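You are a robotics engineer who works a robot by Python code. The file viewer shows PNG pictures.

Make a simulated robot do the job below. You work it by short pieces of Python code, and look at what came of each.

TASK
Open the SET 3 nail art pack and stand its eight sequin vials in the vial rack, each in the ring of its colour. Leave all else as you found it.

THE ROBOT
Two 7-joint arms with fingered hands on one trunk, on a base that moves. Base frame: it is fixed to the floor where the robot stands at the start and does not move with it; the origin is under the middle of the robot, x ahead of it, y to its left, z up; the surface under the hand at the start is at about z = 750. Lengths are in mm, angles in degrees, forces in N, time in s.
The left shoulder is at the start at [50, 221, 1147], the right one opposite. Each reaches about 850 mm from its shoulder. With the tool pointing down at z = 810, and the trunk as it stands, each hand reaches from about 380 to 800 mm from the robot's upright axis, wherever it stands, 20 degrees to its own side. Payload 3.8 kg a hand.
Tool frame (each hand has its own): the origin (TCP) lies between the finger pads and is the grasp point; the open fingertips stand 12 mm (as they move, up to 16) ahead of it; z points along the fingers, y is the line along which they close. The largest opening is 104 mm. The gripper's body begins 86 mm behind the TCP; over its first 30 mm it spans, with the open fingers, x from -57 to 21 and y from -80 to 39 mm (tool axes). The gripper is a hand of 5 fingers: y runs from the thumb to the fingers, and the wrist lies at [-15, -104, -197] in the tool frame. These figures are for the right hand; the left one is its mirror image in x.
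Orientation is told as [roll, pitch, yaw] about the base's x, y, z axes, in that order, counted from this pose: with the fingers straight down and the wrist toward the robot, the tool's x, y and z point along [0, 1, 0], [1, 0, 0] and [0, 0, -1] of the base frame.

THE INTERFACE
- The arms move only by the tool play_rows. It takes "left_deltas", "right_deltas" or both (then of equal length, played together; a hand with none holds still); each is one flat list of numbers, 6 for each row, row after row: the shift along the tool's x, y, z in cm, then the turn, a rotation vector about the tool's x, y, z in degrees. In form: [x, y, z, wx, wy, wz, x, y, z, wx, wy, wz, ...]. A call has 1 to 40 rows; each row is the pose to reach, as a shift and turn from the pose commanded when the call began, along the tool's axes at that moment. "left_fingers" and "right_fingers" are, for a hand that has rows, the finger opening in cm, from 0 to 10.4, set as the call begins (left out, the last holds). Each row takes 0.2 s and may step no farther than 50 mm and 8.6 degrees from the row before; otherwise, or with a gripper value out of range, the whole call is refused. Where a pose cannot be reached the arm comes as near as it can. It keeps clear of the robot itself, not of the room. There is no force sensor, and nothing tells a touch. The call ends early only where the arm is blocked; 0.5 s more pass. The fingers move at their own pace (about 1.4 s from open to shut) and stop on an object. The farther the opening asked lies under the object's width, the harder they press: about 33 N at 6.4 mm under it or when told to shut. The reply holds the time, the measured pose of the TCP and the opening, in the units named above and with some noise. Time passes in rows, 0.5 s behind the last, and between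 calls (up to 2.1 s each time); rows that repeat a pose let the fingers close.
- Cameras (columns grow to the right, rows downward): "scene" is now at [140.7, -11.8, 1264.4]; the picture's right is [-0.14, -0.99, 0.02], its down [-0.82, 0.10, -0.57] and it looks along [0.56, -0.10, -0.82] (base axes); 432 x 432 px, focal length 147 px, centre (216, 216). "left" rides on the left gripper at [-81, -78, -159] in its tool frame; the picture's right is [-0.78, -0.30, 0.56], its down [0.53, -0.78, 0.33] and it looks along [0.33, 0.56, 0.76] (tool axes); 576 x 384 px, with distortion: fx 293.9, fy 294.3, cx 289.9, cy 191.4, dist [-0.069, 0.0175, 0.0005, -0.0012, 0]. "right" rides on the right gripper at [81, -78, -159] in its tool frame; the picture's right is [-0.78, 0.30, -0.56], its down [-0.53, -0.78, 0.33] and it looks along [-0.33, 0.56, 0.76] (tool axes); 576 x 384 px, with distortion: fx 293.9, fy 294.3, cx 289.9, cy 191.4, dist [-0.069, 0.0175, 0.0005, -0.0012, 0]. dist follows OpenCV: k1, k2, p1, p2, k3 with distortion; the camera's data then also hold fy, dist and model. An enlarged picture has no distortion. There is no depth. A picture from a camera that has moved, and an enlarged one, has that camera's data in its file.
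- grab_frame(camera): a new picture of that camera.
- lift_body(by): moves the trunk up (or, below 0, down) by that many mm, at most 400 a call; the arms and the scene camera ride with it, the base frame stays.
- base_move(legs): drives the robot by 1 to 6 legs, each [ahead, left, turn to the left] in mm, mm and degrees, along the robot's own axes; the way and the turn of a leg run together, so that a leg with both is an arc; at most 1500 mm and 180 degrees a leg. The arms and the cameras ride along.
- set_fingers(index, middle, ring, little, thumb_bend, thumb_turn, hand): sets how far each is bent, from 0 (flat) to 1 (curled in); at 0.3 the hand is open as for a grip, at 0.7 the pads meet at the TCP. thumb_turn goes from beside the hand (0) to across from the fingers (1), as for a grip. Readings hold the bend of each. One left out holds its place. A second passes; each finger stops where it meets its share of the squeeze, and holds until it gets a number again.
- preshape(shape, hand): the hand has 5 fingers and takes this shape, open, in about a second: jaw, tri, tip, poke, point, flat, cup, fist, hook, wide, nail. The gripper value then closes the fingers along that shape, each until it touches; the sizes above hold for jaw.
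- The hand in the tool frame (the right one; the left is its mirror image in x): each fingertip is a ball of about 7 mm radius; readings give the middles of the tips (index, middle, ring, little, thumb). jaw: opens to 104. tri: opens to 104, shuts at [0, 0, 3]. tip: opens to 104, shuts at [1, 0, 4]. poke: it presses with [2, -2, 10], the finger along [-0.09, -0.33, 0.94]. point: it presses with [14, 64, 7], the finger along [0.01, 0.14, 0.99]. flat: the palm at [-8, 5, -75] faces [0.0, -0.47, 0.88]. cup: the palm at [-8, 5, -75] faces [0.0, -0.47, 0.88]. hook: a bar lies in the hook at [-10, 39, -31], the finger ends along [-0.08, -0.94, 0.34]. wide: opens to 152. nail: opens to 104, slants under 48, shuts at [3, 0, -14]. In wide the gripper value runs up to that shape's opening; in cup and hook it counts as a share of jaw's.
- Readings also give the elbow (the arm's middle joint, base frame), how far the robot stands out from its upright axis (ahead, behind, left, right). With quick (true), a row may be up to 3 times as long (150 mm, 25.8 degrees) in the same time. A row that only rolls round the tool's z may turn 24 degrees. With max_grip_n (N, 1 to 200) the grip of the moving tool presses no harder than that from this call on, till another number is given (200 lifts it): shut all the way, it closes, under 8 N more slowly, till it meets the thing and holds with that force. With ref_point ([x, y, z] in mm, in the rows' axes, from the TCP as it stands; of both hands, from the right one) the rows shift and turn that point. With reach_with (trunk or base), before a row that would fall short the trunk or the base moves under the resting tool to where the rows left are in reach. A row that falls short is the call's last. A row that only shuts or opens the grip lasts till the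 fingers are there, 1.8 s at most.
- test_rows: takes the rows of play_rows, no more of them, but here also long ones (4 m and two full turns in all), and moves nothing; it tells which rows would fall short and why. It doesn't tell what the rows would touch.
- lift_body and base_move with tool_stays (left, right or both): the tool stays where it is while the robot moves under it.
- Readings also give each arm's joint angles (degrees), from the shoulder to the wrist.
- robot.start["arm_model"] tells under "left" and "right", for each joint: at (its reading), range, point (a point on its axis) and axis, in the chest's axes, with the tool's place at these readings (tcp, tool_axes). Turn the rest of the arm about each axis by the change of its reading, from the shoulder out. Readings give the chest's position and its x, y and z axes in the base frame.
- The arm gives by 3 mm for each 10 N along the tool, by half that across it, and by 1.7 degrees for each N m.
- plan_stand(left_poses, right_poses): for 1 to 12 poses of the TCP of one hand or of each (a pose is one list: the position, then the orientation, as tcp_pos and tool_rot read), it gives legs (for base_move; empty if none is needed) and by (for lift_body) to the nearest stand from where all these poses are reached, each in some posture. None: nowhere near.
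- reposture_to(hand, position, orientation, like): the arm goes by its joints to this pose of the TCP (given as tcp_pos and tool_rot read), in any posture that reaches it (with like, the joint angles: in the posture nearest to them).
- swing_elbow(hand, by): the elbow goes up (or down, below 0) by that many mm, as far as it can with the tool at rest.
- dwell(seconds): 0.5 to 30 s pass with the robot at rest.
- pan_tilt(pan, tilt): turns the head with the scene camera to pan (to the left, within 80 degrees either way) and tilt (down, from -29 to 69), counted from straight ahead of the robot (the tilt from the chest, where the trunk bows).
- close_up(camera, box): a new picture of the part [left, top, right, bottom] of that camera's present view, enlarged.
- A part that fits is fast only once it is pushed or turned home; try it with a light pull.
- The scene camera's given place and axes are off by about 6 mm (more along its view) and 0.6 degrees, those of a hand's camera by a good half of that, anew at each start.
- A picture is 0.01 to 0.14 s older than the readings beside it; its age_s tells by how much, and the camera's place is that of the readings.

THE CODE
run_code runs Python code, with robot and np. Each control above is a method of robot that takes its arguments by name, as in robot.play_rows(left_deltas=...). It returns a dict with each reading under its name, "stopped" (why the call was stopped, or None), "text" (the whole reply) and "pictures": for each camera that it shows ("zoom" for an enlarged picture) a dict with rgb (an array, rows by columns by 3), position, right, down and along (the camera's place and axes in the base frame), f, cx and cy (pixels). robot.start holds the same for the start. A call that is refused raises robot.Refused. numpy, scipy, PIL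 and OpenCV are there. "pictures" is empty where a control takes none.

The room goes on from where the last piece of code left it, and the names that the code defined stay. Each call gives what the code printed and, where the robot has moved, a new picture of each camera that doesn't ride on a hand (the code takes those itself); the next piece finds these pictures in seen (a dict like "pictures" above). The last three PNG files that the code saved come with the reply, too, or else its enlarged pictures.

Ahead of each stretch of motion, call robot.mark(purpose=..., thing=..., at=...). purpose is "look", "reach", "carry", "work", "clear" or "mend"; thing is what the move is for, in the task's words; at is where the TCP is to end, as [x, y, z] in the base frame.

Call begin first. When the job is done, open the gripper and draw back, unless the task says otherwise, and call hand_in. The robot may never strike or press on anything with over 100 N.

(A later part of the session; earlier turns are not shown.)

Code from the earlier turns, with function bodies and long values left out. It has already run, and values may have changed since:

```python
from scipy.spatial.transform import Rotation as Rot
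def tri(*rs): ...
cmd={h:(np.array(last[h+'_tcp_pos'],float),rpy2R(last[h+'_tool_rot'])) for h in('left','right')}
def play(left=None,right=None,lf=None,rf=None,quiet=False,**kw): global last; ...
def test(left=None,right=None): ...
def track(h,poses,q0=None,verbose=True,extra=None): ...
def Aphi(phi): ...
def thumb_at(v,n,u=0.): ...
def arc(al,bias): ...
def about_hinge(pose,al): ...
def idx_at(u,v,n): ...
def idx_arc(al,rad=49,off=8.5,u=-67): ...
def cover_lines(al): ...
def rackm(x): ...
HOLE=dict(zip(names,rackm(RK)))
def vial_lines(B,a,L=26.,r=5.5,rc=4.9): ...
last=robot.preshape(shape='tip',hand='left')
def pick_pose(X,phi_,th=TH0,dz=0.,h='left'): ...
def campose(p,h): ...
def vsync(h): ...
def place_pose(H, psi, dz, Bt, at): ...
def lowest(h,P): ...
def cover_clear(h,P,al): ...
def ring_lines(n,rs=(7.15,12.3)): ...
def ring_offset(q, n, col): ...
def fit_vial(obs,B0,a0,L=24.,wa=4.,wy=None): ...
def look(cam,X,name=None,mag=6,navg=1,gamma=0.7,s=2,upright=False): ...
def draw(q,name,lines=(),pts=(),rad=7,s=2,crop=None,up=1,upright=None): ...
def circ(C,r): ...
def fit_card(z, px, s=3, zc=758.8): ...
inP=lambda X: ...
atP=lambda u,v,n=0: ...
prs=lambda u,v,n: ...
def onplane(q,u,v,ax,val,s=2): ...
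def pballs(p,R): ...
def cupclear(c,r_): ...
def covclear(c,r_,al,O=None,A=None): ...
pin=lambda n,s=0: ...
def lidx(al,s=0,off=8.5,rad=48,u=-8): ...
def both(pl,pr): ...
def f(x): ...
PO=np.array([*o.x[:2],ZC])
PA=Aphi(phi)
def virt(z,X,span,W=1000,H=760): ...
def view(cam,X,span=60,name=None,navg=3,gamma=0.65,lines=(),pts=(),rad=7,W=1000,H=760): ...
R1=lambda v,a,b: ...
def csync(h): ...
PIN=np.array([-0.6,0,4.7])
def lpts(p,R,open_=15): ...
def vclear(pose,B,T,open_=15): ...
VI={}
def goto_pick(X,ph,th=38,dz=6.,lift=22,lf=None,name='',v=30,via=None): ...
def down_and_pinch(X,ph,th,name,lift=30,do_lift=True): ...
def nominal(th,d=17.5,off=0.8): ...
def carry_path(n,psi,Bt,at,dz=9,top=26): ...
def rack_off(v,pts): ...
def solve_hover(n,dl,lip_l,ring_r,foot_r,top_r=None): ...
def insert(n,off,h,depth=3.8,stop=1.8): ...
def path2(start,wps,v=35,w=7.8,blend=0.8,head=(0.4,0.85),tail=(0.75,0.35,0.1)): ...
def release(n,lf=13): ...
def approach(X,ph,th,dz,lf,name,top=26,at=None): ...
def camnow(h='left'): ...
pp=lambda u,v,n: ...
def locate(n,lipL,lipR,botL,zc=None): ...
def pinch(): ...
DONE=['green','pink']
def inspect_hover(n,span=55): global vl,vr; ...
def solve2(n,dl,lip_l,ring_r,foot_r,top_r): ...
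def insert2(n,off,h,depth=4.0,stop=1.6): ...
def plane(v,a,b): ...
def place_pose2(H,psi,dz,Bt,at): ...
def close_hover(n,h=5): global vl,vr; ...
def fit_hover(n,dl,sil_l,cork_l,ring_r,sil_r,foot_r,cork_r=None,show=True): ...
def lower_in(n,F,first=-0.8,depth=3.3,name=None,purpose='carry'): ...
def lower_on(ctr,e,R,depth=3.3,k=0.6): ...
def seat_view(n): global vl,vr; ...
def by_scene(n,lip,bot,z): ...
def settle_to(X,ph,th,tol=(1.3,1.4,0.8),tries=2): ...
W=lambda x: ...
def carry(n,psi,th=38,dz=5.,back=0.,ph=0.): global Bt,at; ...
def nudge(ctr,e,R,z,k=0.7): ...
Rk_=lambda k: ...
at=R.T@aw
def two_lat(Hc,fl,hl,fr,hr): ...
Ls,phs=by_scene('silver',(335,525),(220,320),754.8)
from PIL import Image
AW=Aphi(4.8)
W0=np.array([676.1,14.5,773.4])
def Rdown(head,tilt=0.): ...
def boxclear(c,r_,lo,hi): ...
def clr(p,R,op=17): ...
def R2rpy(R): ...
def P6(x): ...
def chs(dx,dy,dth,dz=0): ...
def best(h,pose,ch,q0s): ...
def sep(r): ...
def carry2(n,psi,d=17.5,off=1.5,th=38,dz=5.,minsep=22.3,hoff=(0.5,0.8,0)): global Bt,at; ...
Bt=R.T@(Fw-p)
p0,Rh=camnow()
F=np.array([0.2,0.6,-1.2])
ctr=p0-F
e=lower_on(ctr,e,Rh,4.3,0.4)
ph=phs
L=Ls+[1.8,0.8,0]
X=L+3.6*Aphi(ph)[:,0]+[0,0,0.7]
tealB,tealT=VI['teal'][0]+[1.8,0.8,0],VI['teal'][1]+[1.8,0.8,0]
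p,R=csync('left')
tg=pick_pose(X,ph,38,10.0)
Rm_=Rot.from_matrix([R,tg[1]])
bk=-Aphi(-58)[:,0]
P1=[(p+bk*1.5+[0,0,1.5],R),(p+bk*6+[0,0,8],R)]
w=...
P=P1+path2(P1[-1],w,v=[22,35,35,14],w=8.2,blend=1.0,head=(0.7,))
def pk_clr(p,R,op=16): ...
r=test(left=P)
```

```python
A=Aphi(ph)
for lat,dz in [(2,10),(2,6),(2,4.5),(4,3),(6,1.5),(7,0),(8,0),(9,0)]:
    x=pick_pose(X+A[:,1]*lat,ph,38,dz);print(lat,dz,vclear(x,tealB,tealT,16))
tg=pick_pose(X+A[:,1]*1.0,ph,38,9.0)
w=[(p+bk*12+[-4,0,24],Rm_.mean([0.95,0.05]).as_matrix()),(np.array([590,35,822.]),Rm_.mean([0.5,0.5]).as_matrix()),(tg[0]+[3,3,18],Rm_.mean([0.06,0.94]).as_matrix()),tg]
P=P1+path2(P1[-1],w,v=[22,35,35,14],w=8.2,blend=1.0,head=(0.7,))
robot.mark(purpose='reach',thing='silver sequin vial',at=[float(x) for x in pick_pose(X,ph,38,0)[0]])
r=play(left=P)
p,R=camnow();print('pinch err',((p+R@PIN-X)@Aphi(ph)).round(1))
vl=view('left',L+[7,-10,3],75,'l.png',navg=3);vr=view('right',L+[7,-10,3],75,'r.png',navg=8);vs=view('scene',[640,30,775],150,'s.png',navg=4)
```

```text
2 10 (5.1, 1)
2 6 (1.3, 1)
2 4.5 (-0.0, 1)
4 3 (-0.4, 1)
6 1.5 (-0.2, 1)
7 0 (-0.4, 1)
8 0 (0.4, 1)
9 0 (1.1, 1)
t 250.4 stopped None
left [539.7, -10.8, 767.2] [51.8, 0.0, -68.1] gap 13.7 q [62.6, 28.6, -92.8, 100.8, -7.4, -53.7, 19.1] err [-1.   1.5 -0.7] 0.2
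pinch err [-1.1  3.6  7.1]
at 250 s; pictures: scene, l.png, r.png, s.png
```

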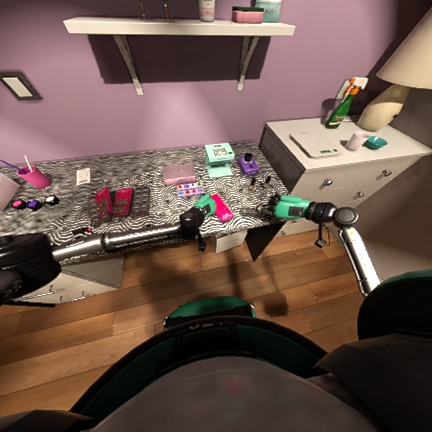

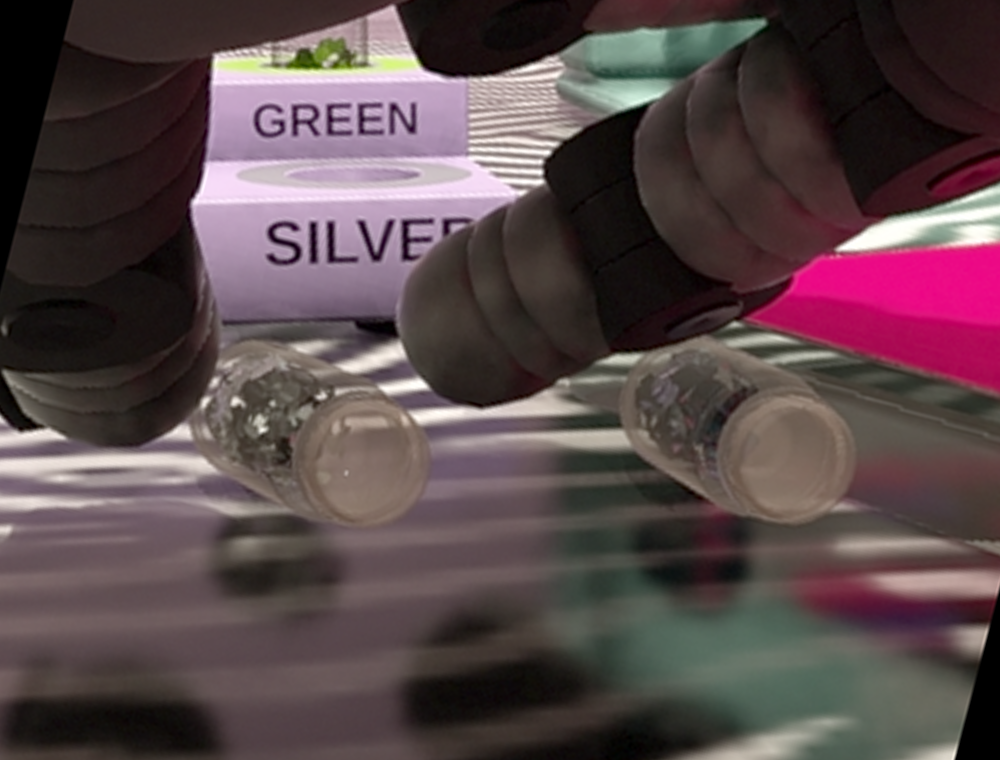

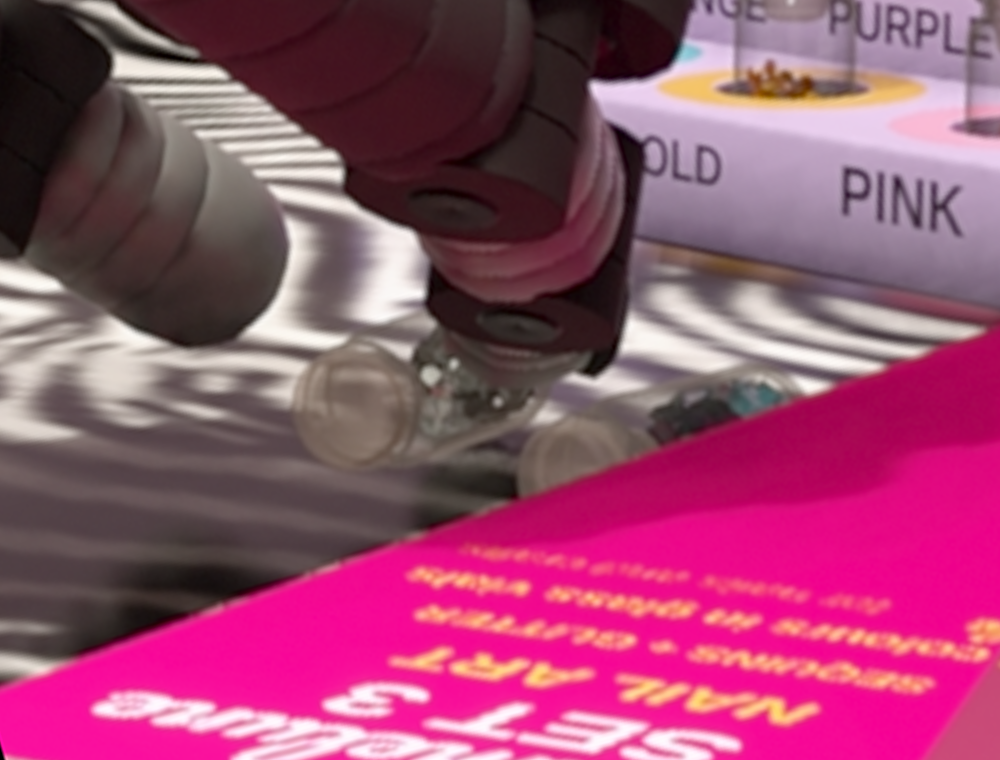

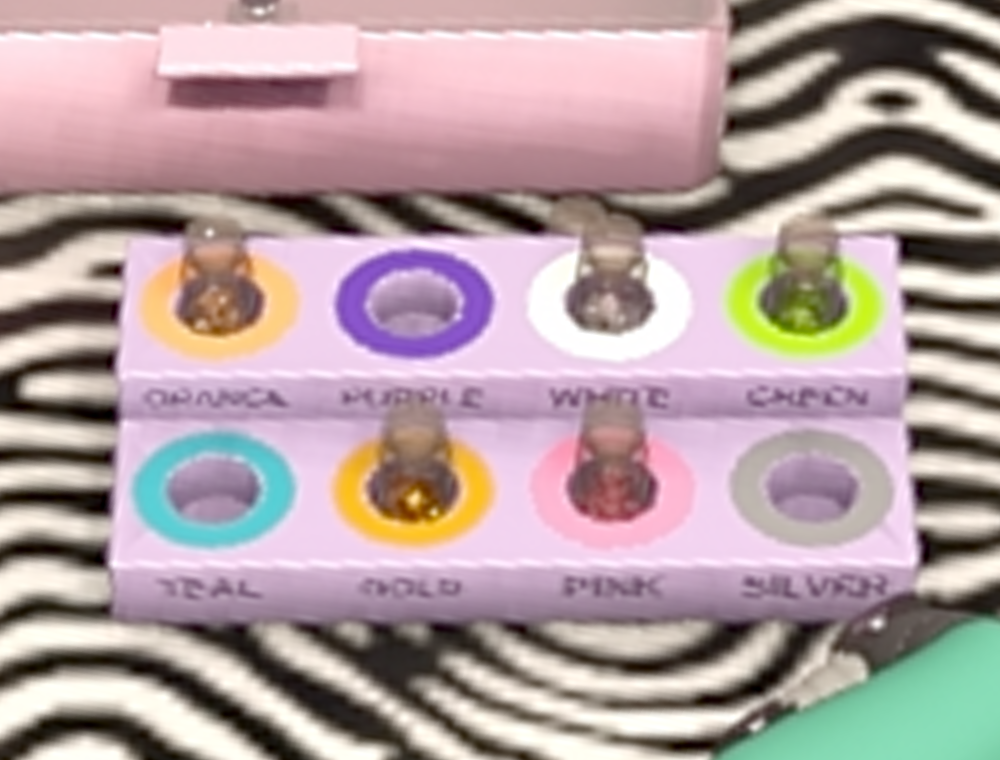

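```python
L,ph2=locate('silver',(359,458),(358,403),(258,407))
Lt2,pht2=locate('teal',(785,456),(585,476),(685,406))
tealB,tealT=VI['teal']
p,R=camnow();A=Aphi(ph);print('pinch rel lip',((p+R@PIN-L)@A).round(1))
ft=np.array(last['left_fingertips']);print(ft[[0,4]],((p+ft[[0,4]]@R.T-L)@A).round(1))
# index joint pin (outer face of the last joint)
J,e=tri(R1(vl,703,318),R1(vr,518,323));print('pin',J,e,'tool',(R.T@(J-p)).round(1),'rel lip',((J-L)@A).round(1),'teal lip rel',((Lt2-L)@A).round(1))
X=L+3.6*A[:,0]+[0,0,0.8]
for ax in (0,2):
  for lat,dz in [(2,6),(2,4.5),(2,3),(2,0.5),(4,1.5),(5,0),(7,0)]:
    x=pick_pose(X+A[:,1]*lat+A[:,0]*ax,ph,38,dz);print(ax,lat,dz,vclear(x,tealB,tealT,16))
```

```text
silver lip [542.4 -12.5 754.1] [[46.3 74.3 -6.4]] [0.8, 0.8] len 16.3 heading 26.2
teal lip [540.2 -43.5 754.1] [[33.2 46.2 -6.4]] [0.9, 0.9] len 14.9 heading 19.5
pinch rel lip [0.7 3.4 8.5]
[[ -0.1  14.8   3.6]
 [ -0.9 -15.6   2.3]] [[  0.2 -11.4   9.6]
 [ -1.4  19.    9.8]]
pin [539.1 -37.1 764.5] [0.7, 0.7] tool [-7.2 24.9 -6.7] rel lip [-12.2 -21.6  10.4] teal lip rel [-13.6 -28.    0. ]
0 2 6 (1.2, 1)
0 2 4.5 (-0.2, 1)
0 2 3 (-1.6, 1)
0 2 0.5 (-3.8, 1)
0 4 1.5 (-1.9, 1)
0 5 0 (-2.3, 1)
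0 7 0 (-0.8, 1)
2 2 6 (1.2, 1)
2 2 4.5 (-0.2, 1)
2 2 3 (-1.5, 1)
2 2 0.5 (-3.8, 1)
2 4 1.5 (-1.8, 1)
2 5 0 (-2.3, 1)
2 7 0 (-0.8, 1)
at 250 s; pictures: none, as the robot has not moved
```

```python
L[2]=754.3;X=L+3.6*A[:,0]+5.8*A[:,1]+[0,0,0.9]
p,R=camnow();pc,Rc=cmd['left'];d=X-(p+R@PIN);print((d@A).round(1));da=d@A
play(left=[(pc+A@(da*k),Rc) for k in ([0.6,-0.2,0.35],[1,0.2,0.68],[1,0.75,0.92],[1,1,1])],quiet=True)
p,R=camnow();ea=(p+R@PIN-X)@A;print(ea.round(1),last['left_fingertips'][0],last['left_fingertips'][4])
vl=view('left',L+[7,-6,3],75,'l.png',navg=3);vr=view('right',L+[7,-6,3],75,'r.png',navg=6)
```

```text
[ 2.9  2.4 -7.4]
[-0.6 -1.8  0.5] [-0.1, 14.8, 3.6] [-0.9, -15.6, 2.3]
at 252 s; pictures: scene, l.png, r.png
```

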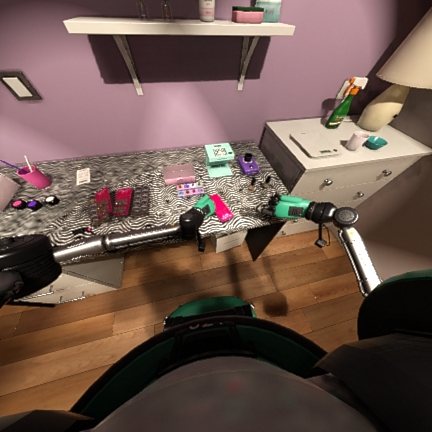

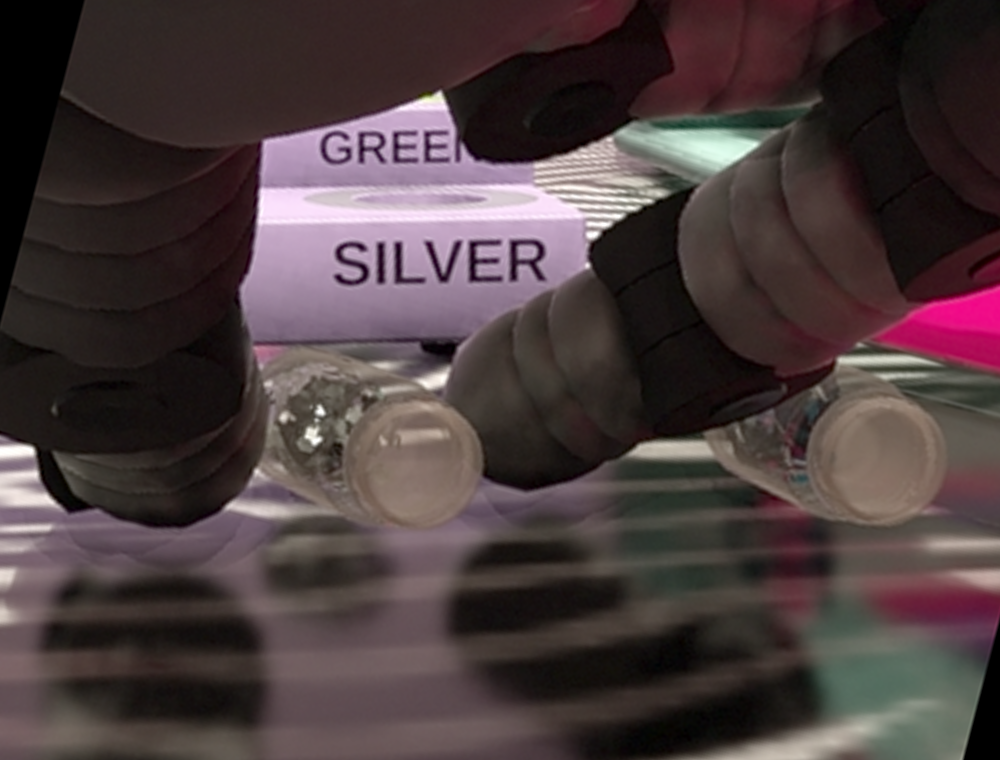

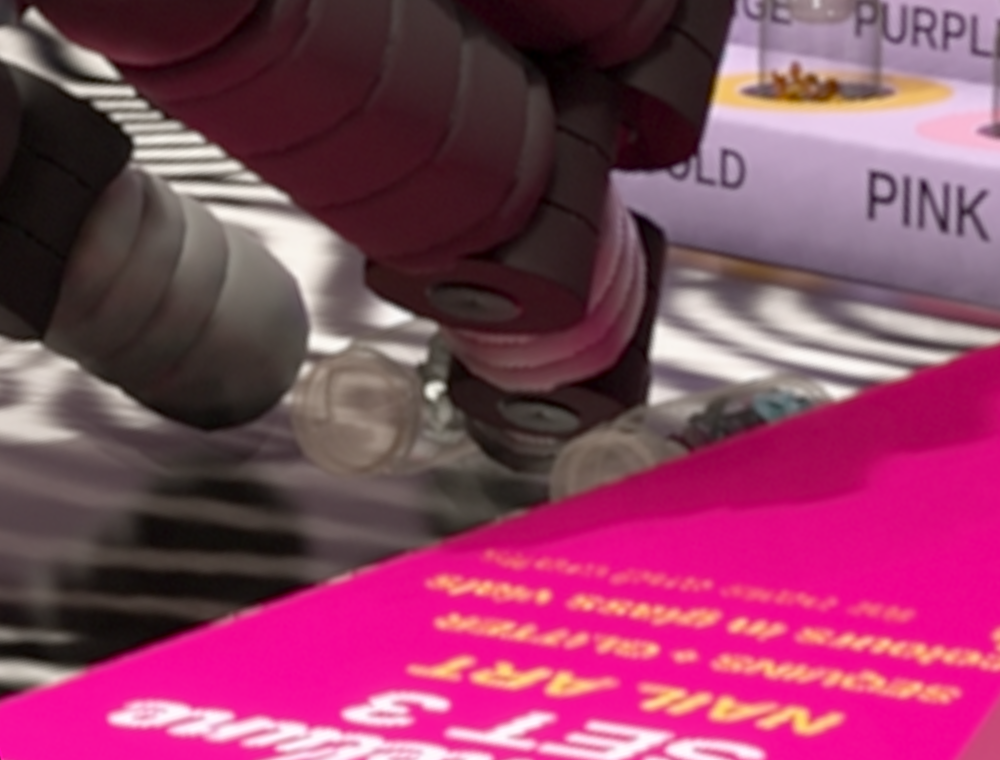

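```python
pc,Rc=cmd['left'];d=A@np.array([0.5,1.3,-1.2])
play(left=[(pc+d,Rc)],quiet=True)
p,R=camnow();ea=(p+R@PIN-X)@A;print(ea.round(1))
if -1.3<ea[0]<2.2 and ea[2]<0.1: pinch()
vl=view('left',L+[7,2,3],55,'l.png',navg=3);vr=view('right',L+[7,2,3],60,'r.png',navg=6)
```

```text
[ 0.1 -0.2  0.3]
at 252 s; pictures: scene, l.png, r.png
```

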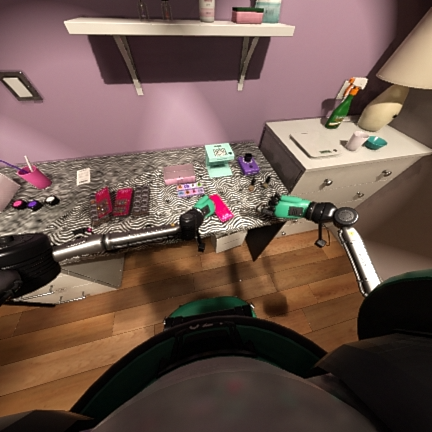

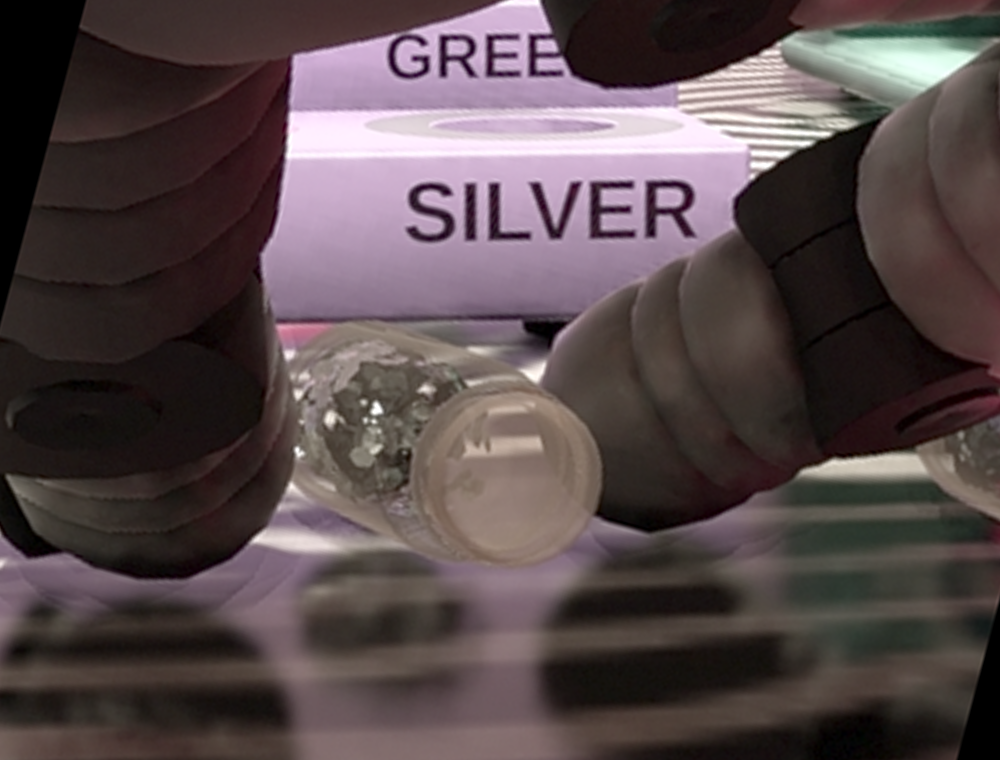

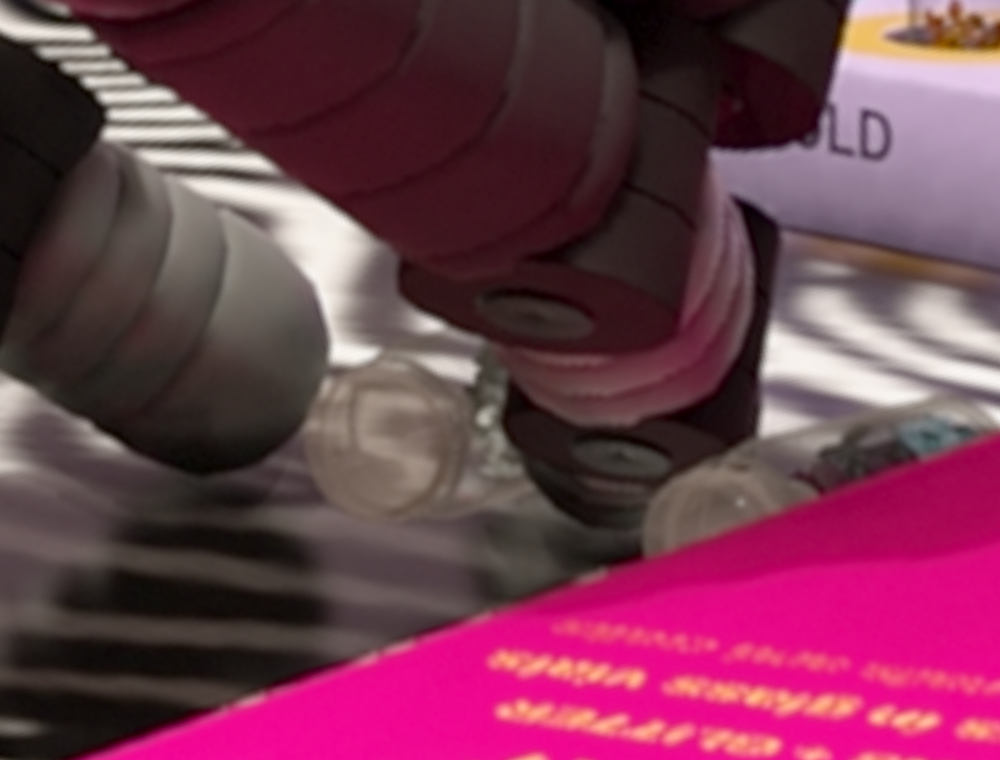

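```python
r=pinch();print(sep(r))
vl=view('left',L+[7,5,3],55,'l.png',navg=3);vr=view('right',L+[7,5,3],60,'r.png',navg=6)
```

```text
gap 2.9 [-1.1, 10.8, 5.3] [-0.3, -12.1, 2.6] 252.9
23.1
at 253 s; pictures: scene, l.png, r.png
```

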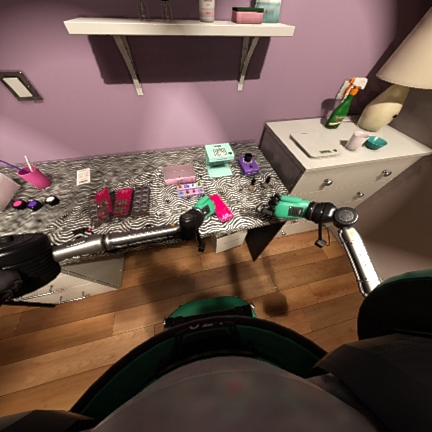

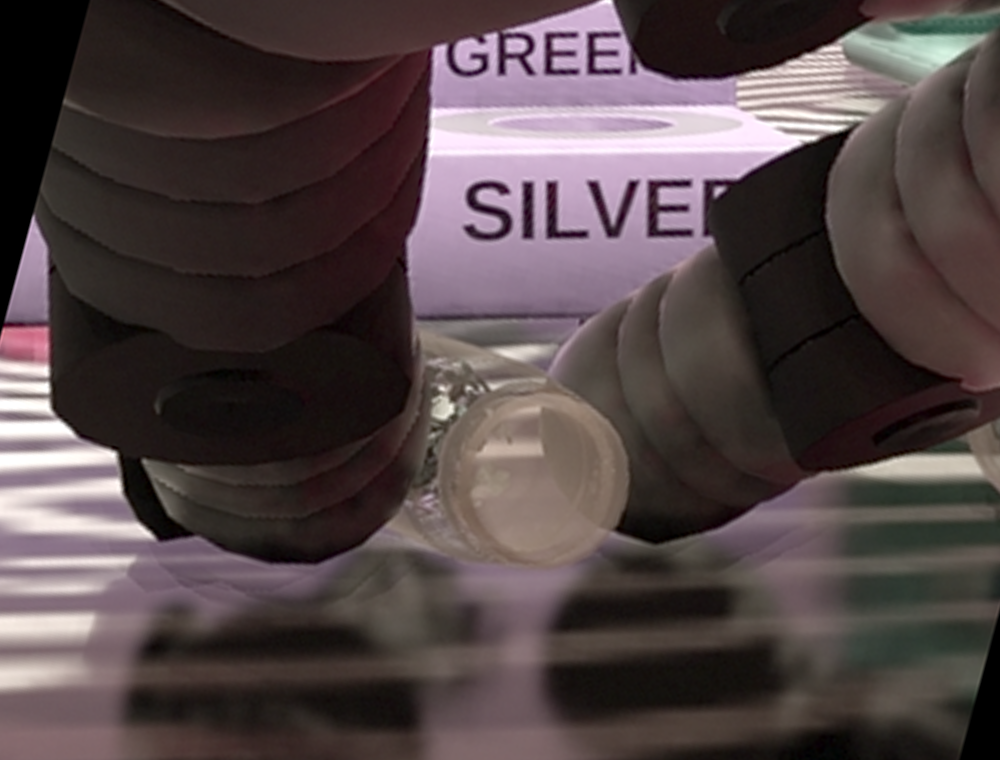

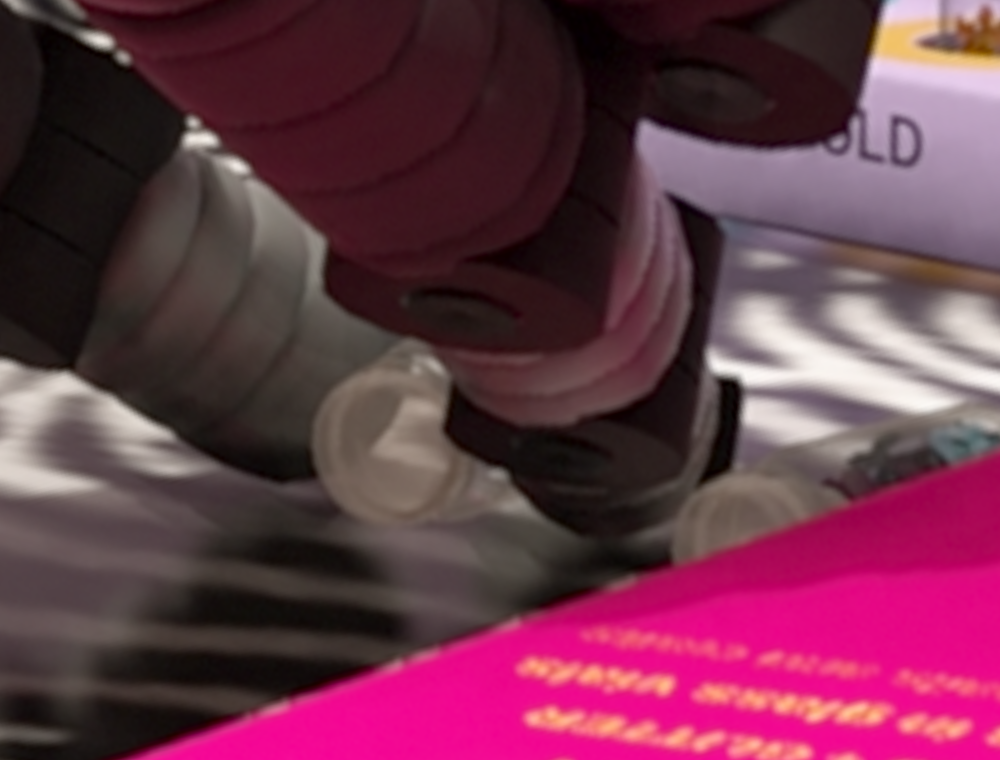

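```python
def rackclr(p,R,op):
    c,r_,ids=lpts(p,R,op);ids=np.array(ids);o={}
    for n,lo,hi in (('back',[-30,-45,-25],[0,76,0]),('front',[-61,-45,-25],[-30,76,-9.2])):
        D=boxclear(c,r_,np.array(lo),np.array(hi));o[n]=(round(float(D.min()),1),int(ids[D.argmin()]))
    o['vials']=min(vclear((p,R),HOLE[k]+[1.2,-1,0],HOLE[k]+[1.2,-1,15.0],op)+(k,) for k in DONE)
    return o
print([((HOLE[k]+[1.2,-1,0]-W0)@AW).round(1) for k in ('silver','green','teal')])
for th_ in (38,):
  Bt_,at_=nominal(th_,d=13.5,off=1.5)
  for psi in (-25,-30,-35,-40,-45,-50,-55):
    E=place_pose2(HOLE['silver']+[1.2,-1,0],psi,-4,Bt_,at_);print(psi,rackclr(*E,8.5),rackclr(*E,14))
```

```text
[array([-45.6, -28.8,  -9.1]), array([-15.3, -28.8,   0. ]), array([-45.6,  60.6,  -9.1])]
-25 {'back': (3.6, 0), 'front': (1.8, 3), 'vials': (-2.5, 1, 'pink')} {'back': (2.2, 0), 'front': (1.8, 3), 'vials': (-3.0, 0, 'pink')}
-30 {'back': (2.6, 0), 'front': (1.8, 3), 'vials': (-1.9, 1, 'pink')} {'back': (1.1, 0), 'front': (1.8, 3), 'vials': (-2.0, 1, 'pink')}
-35 {'back': (1.7, 0), 'front': (1.8, 3), 'vials': (-0.9, 1, 'pink')} {'back': (-0.0, 0), 'front': (1.8, 3), 'vials': (-0.8, 1, 'pink')}
-40 {'back': (0.8, 0), 'front': (1.8, 3), 'vials': (0.6, 1, 'pink')} {'back': (-1.1, 0), 'front': (1.8, 3), 'vials': (0.9, 1, 'pink')}
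-45 {'back': (-0.2, 0), 'front': (1.8, 3), 'vials': (2.3, 1, 'pink')} {'back': (-2.1, 0), 'front': (1.8, 3), 'vials': (2.9, 1, 'pink')}
-50 {'back': (-1.1, 0), 'front': (1.8, 3), 'vials': (2.1, 11, 'gold')} {'back': (-3.0, 0), 'front': (1.8, 3), 'vials': (2.1, 11, 'gold')}
-55 {'back': (-1.8, 0), 'front': (1.8, 3), 'vials': (2.1, 11, 'gold')} {'back': (-3.8, 0), 'front': (1.8, 3), 'vials': (0.9, 1, 'white')}
at 253 s; pictures: none, as the robot has not moved
```

```python
ok=carry2('silver',-40,d=13.5,off=1.6,dz=6.5,minsep=22.0,hoff=(0.3,0.3,0));print(ok)
if ok: close_hover('silver')
else: vl=view('left',camnow()[0],55,'l.png');vr=view('right',camnow()[0],60,'r.png')
```

```text
lifted: tips apart 21.4 [-0.7, 10.1, 4.0] [0.0, -11.2, 2.5]
False
at 254 s; pictures: scene, l.png, r.png
```

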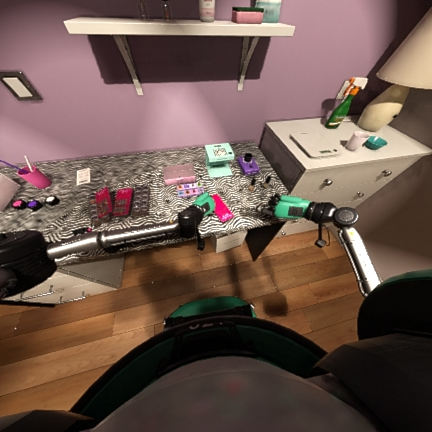

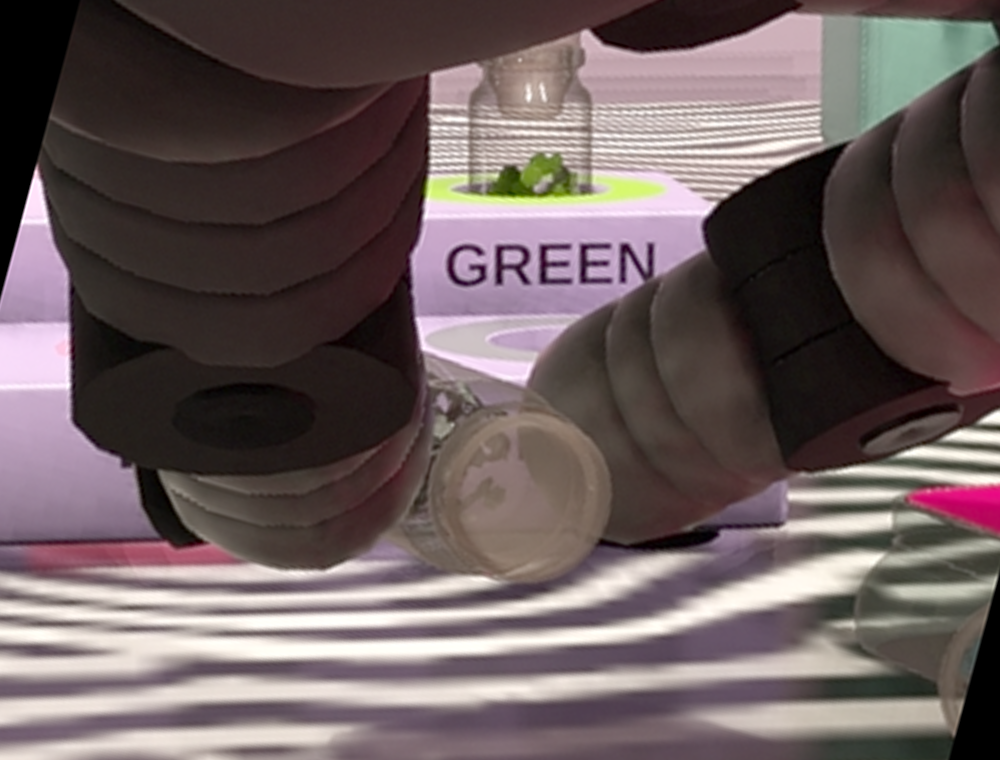

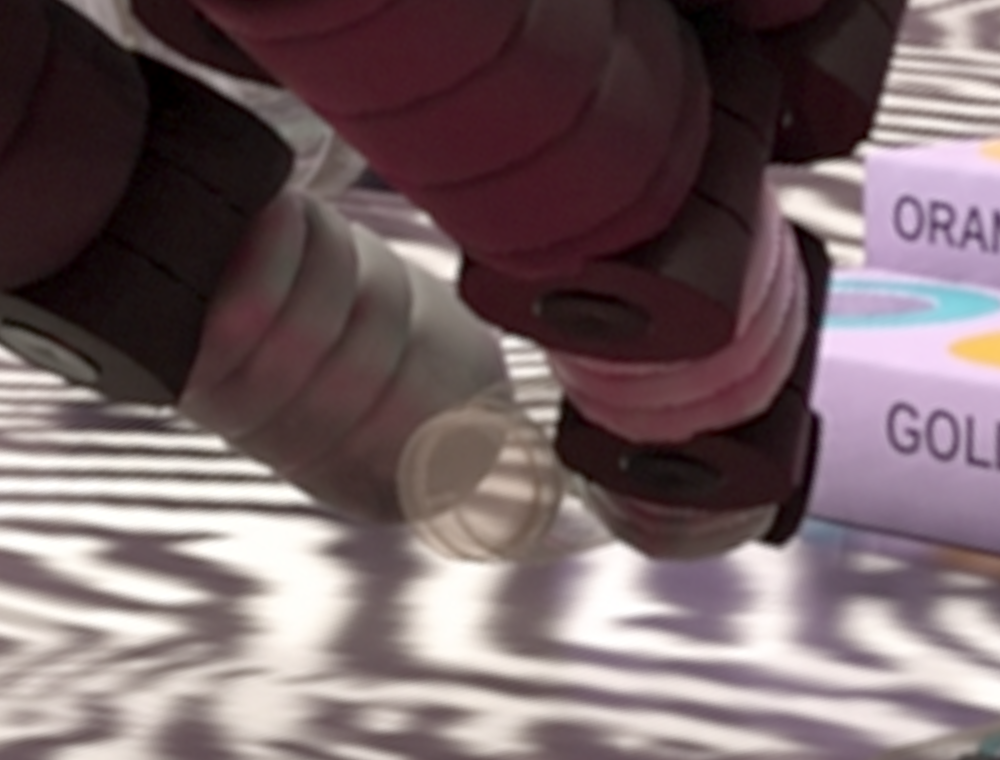

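```python
p,R=camnow();Lq,e=tri(R1(vl,518,492),R1(vr,480,483));print(Lq,e,'lip rel pinch',((Lq-(p+R@PIN))@A).round(1))
C=p.copy();a0=np.array(Image.open('l.png')).astype(float)
r=robot.dwell(seconds=1.0);print(sep(r),r['left_fingertips'][0],r['left_fingertips'][4],r['left_bend'],last['left_bend'],r['clock'])
vl=view('left',C,55,'l.png')
```

```text
[539.6  -7.8 770.5] [0.0, 0.0] lip rel pinch [-5.6 -0.1 -2.6]
21.4 [-0.7, 10.1, 4.0] [0.0, -11.2, 2.5] [0.66, 0.98, 0.99, 1.0, 0.68, 1.0] [0.66, 0.98, 0.99, 1.0, 0.68, 1.0] 255.0
at 255 s; pictures: scene, l.png
```

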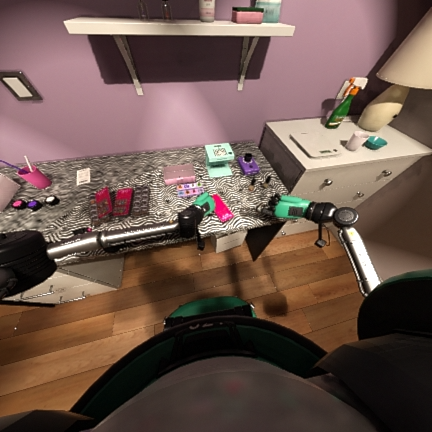

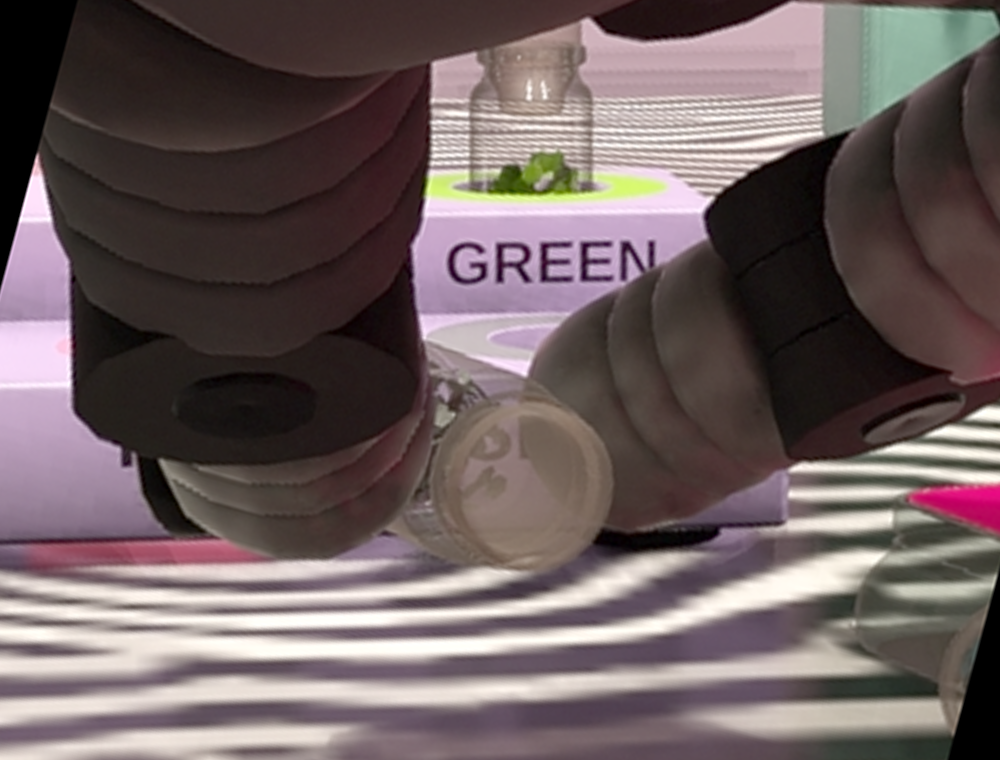

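```python
def carry3(n,psi,d,off,th=38,dz=6.,hoff=(0.3,0.3,0),zmid=803):
    global Bt,at
    Bt,at=nominal(th,d=d,off=off)
    H=HOLE[n]+np.array(hoff);E=place_pose2(H,psi,dz,Bt,at)
    robot.mark(purpose='carry',thing=n+' sequin vial',at=[float(x) for x in E[0]])
    p,R=csync('left');Rm_=Rot.from_matrix([R,E[1]]);zt=E[0][2]+9
    w=[(np.array([*(0.8*p[:2]+0.2*E[0][:2]),796]),Rm_.mean([0.75,0.25]).as_matrix()),(np.array([*(0.3*p[:2]+0.7*E[0][:2]),max(zt+5,zmid)]),Rm_.mean([0.25,0.75]).as_matrix()),(np.array([*E[0][:2],zt]),Rm_.mean([0.03,0.97]).as_matrix()),E]
    P=path2((p,R),w,v=[35,35,30,10],w=8.2,blend=1.0)
    cl=[]
    for x in P:
        B=x[0]+x[1]@Bt;cl.append(min([vclear(x,HOLE[k]+[1.5,-1,0],HOLE[k]+[1.5,-1,15.5],9)[0] for k in DONE]+[np.hypot(max(np.linalg.norm((B-HOLE[k])[:2])-11,0),max(B[2]-HOLE[k][2]-15.5,0)) for k in DONE]))
    print(len(P),'rows; least clearance to standing vials',round(min(cl),1))
    if min(cl)<3: return False
    r=play(left=P);print('tips apart',sep(r),r['left_fingertips'][0],r['left_fingertips'][4]);return True
ok=carry3('silver',-41,15.3,2.6);print(ok)
if ok: close_hover('silver')
```

```text
20 rows; least clearance to standing vials 6.4
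t 259.3 stopped None
left [628.8, -13.1, 789.7] [-37.9, -0.5, 48.8] gap 5.0 q [39.9, 4.6, -47.6, 80.4, -17.1, -70.7, 112.0] err [ 0.8 -0.7  0.8] 0.5
tips apart 21.4 [-0.7, 10.1, 4.0] [0.0, -11.2, 2.5]
True
model foot [ 1.  -0.7  5.5]
at 259 s; pictures: scene, l.png, r.png
```

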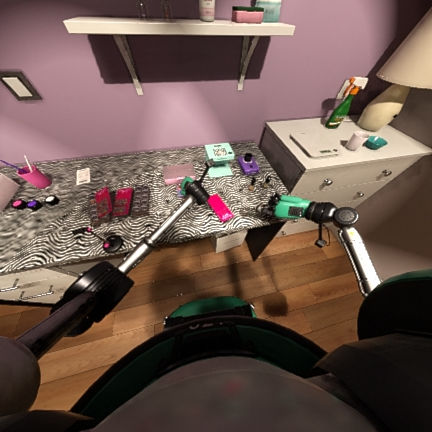

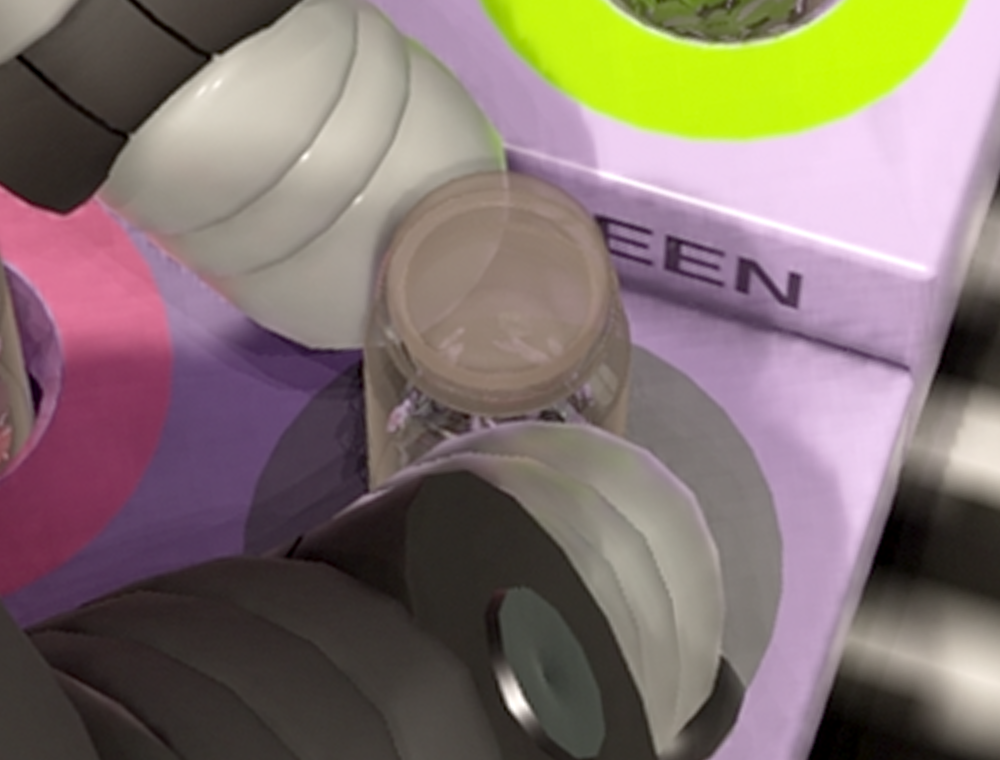

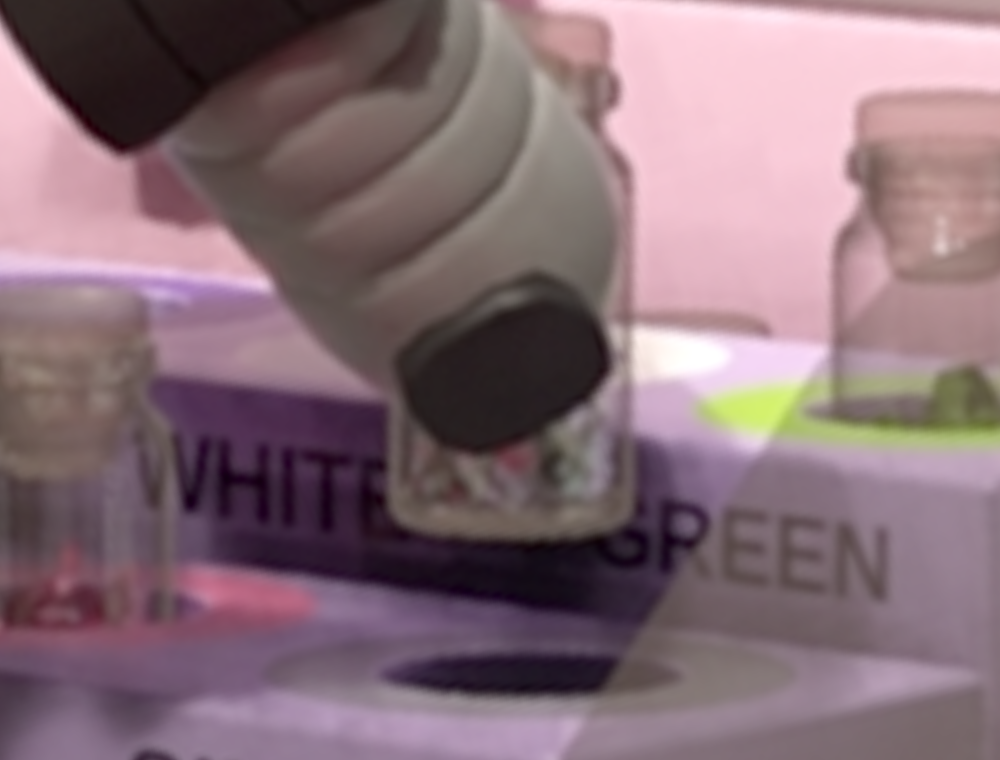

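```python
dl=rack_off(vl,[('silver',12.5,[(245,540),(275,450),(350,373),(640,349),(740,425),(782,560),(765,650)]),('pink',12.5,[(172,360),(140,240),(140,475),(50,570)]),('green',12.5,[(485,5),(600,112),(740,140),(880,93),(960,10)])])
F,a=fit_hover('silver',dl,[(364,360),(369,480),(632,350),(626,430)],(499,274),(532,674),[(388,420),(390,500),(635,190),(636,350),(636,500)],(513,521))
p,R=camnow();Fw=HOLE['silver']+dl+F;print('foot in tool',(R.T@(Fw-p)).round(1),'nominal',Bt.round(1))
ft=np.array(last['left_fingertips']);print('tips above foot',((p+ft[[0,4]]@R.T)-Fw).round(1))
for dp in (0,3.3,4): print(dp,rackclr(p-F-[0,0,dp],R,7.5),rackclr(p-F-[0,0,dp],R,14))
```

```text
rack off [ 1.81 -1.05] rms 0.29
foot [-0.56  0.7   7.08] +- [0.15 0.11] tilt [-1.4 -1.2] res [ 0.2  0.1 -0.4  0.2  2.3  1.4  1.3  1.8  1.7  0.5 -1.4  0.4 -0.3 -0.2]
foot in tool [ 5.8 -0.  17.1] nominal [ 6.8 -0.5 18.4]
tips above foot [[  4.4   9.4  14.4]
 [-10.8  -5.6  15. ]]
0 {'back': (2.7, 0), 'front': (5.9, 3), 'vials': (3.8, 1, 'pink')} {'back': (0.8, 0), 'front': (5.8, 3), 'vials': (3.7, 0, 'pink')}
3.3 {'back': (1.7, 0), 'front': (2.6, 3), 'vials': (1.2, 1, 'pink')} {'back': (-0.6, 0), 'front': (2.5, 3), 'vials': (1.6, 1, 'pink')}
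4 {'back': (1.6, 0), 'front': (1.9, 3), 'vials': (0.7, 1, 'pink')} {'back': (-0.7, 0), 'front': (1.8, 3), 'vials': (1.1, 1, 'pink')}
at 259 s; pictures: none, as the robot has not moved
```

```python
Bt=R.T@(Fw-p)
ctr,e,Rh=lower_in('silver',F*[0.6,0.6,1],first=-0.3)
close_hover('silver')
```

```text
foot now [-0.19 -1.1   0.49]
model foot [ 1.4 -1.9  0.5]
at 261 s; pictures: scene, l.png, r.png
```

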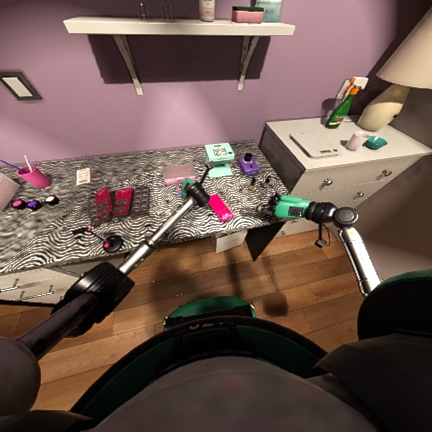

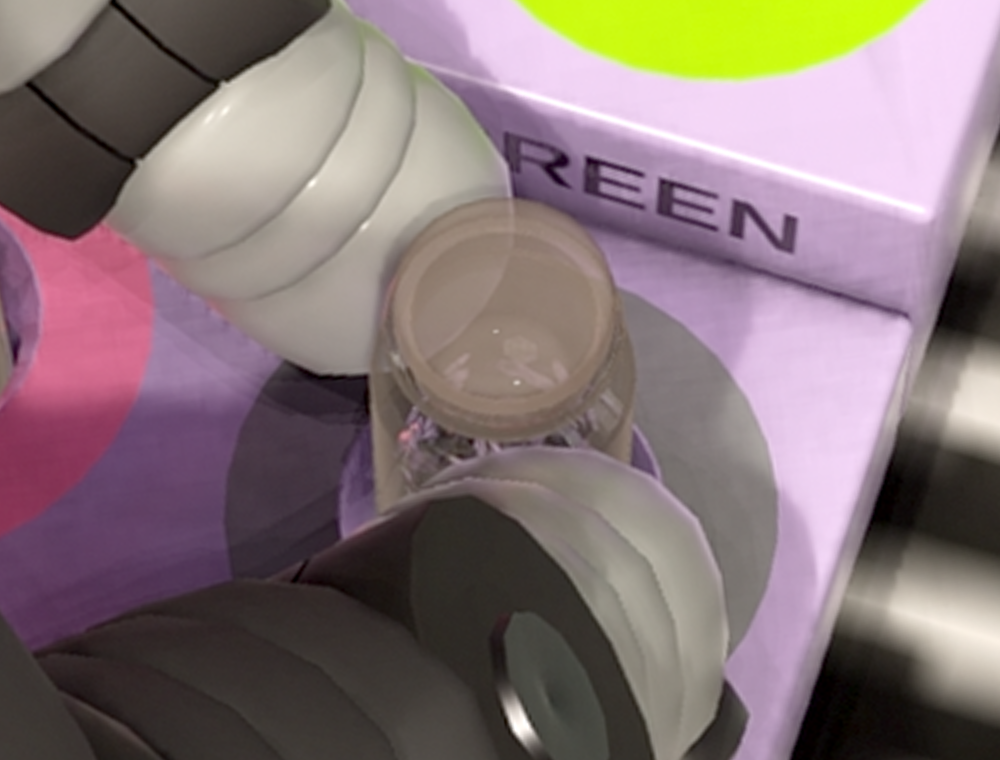

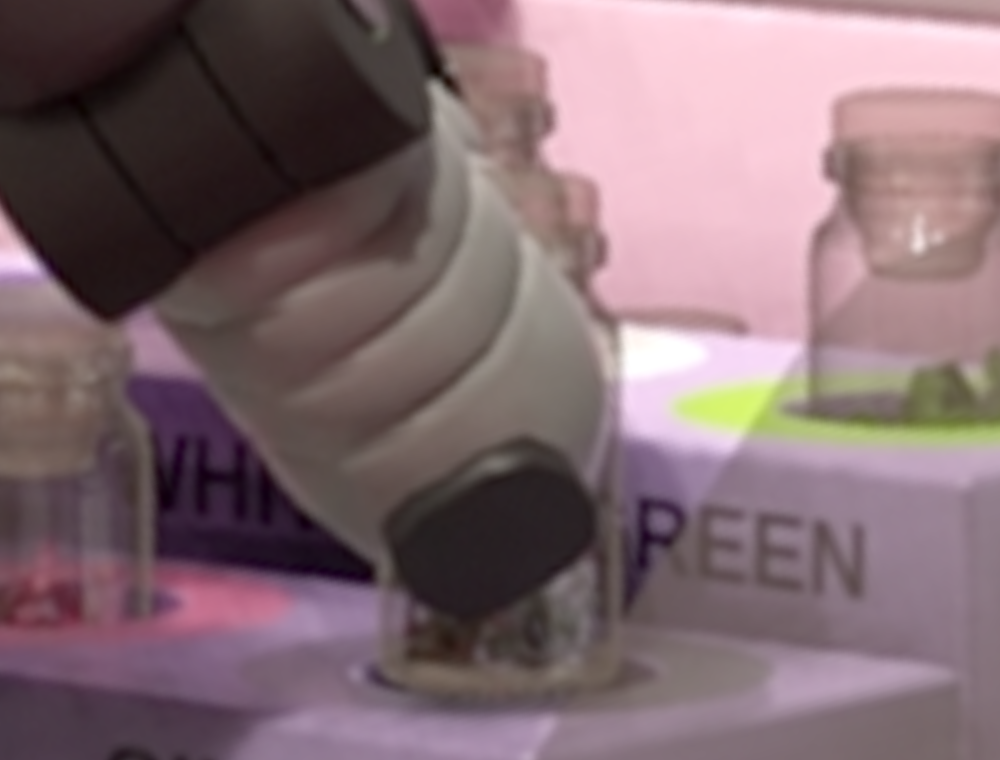

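```python
p0,Rh=camnow();F=np.array([-0.3,0,-0.3]);ctr=p0-F;e=F.copy()
e=lower_on(ctr,e,Rh,3.8,0.3)
seat_view('silver');print(sep(last))
```

```text
foot now [-0.67  1.27 -3.18] 5.0 261.3
21.4
at 261 s; pictures: scene, l.png, r.png
```

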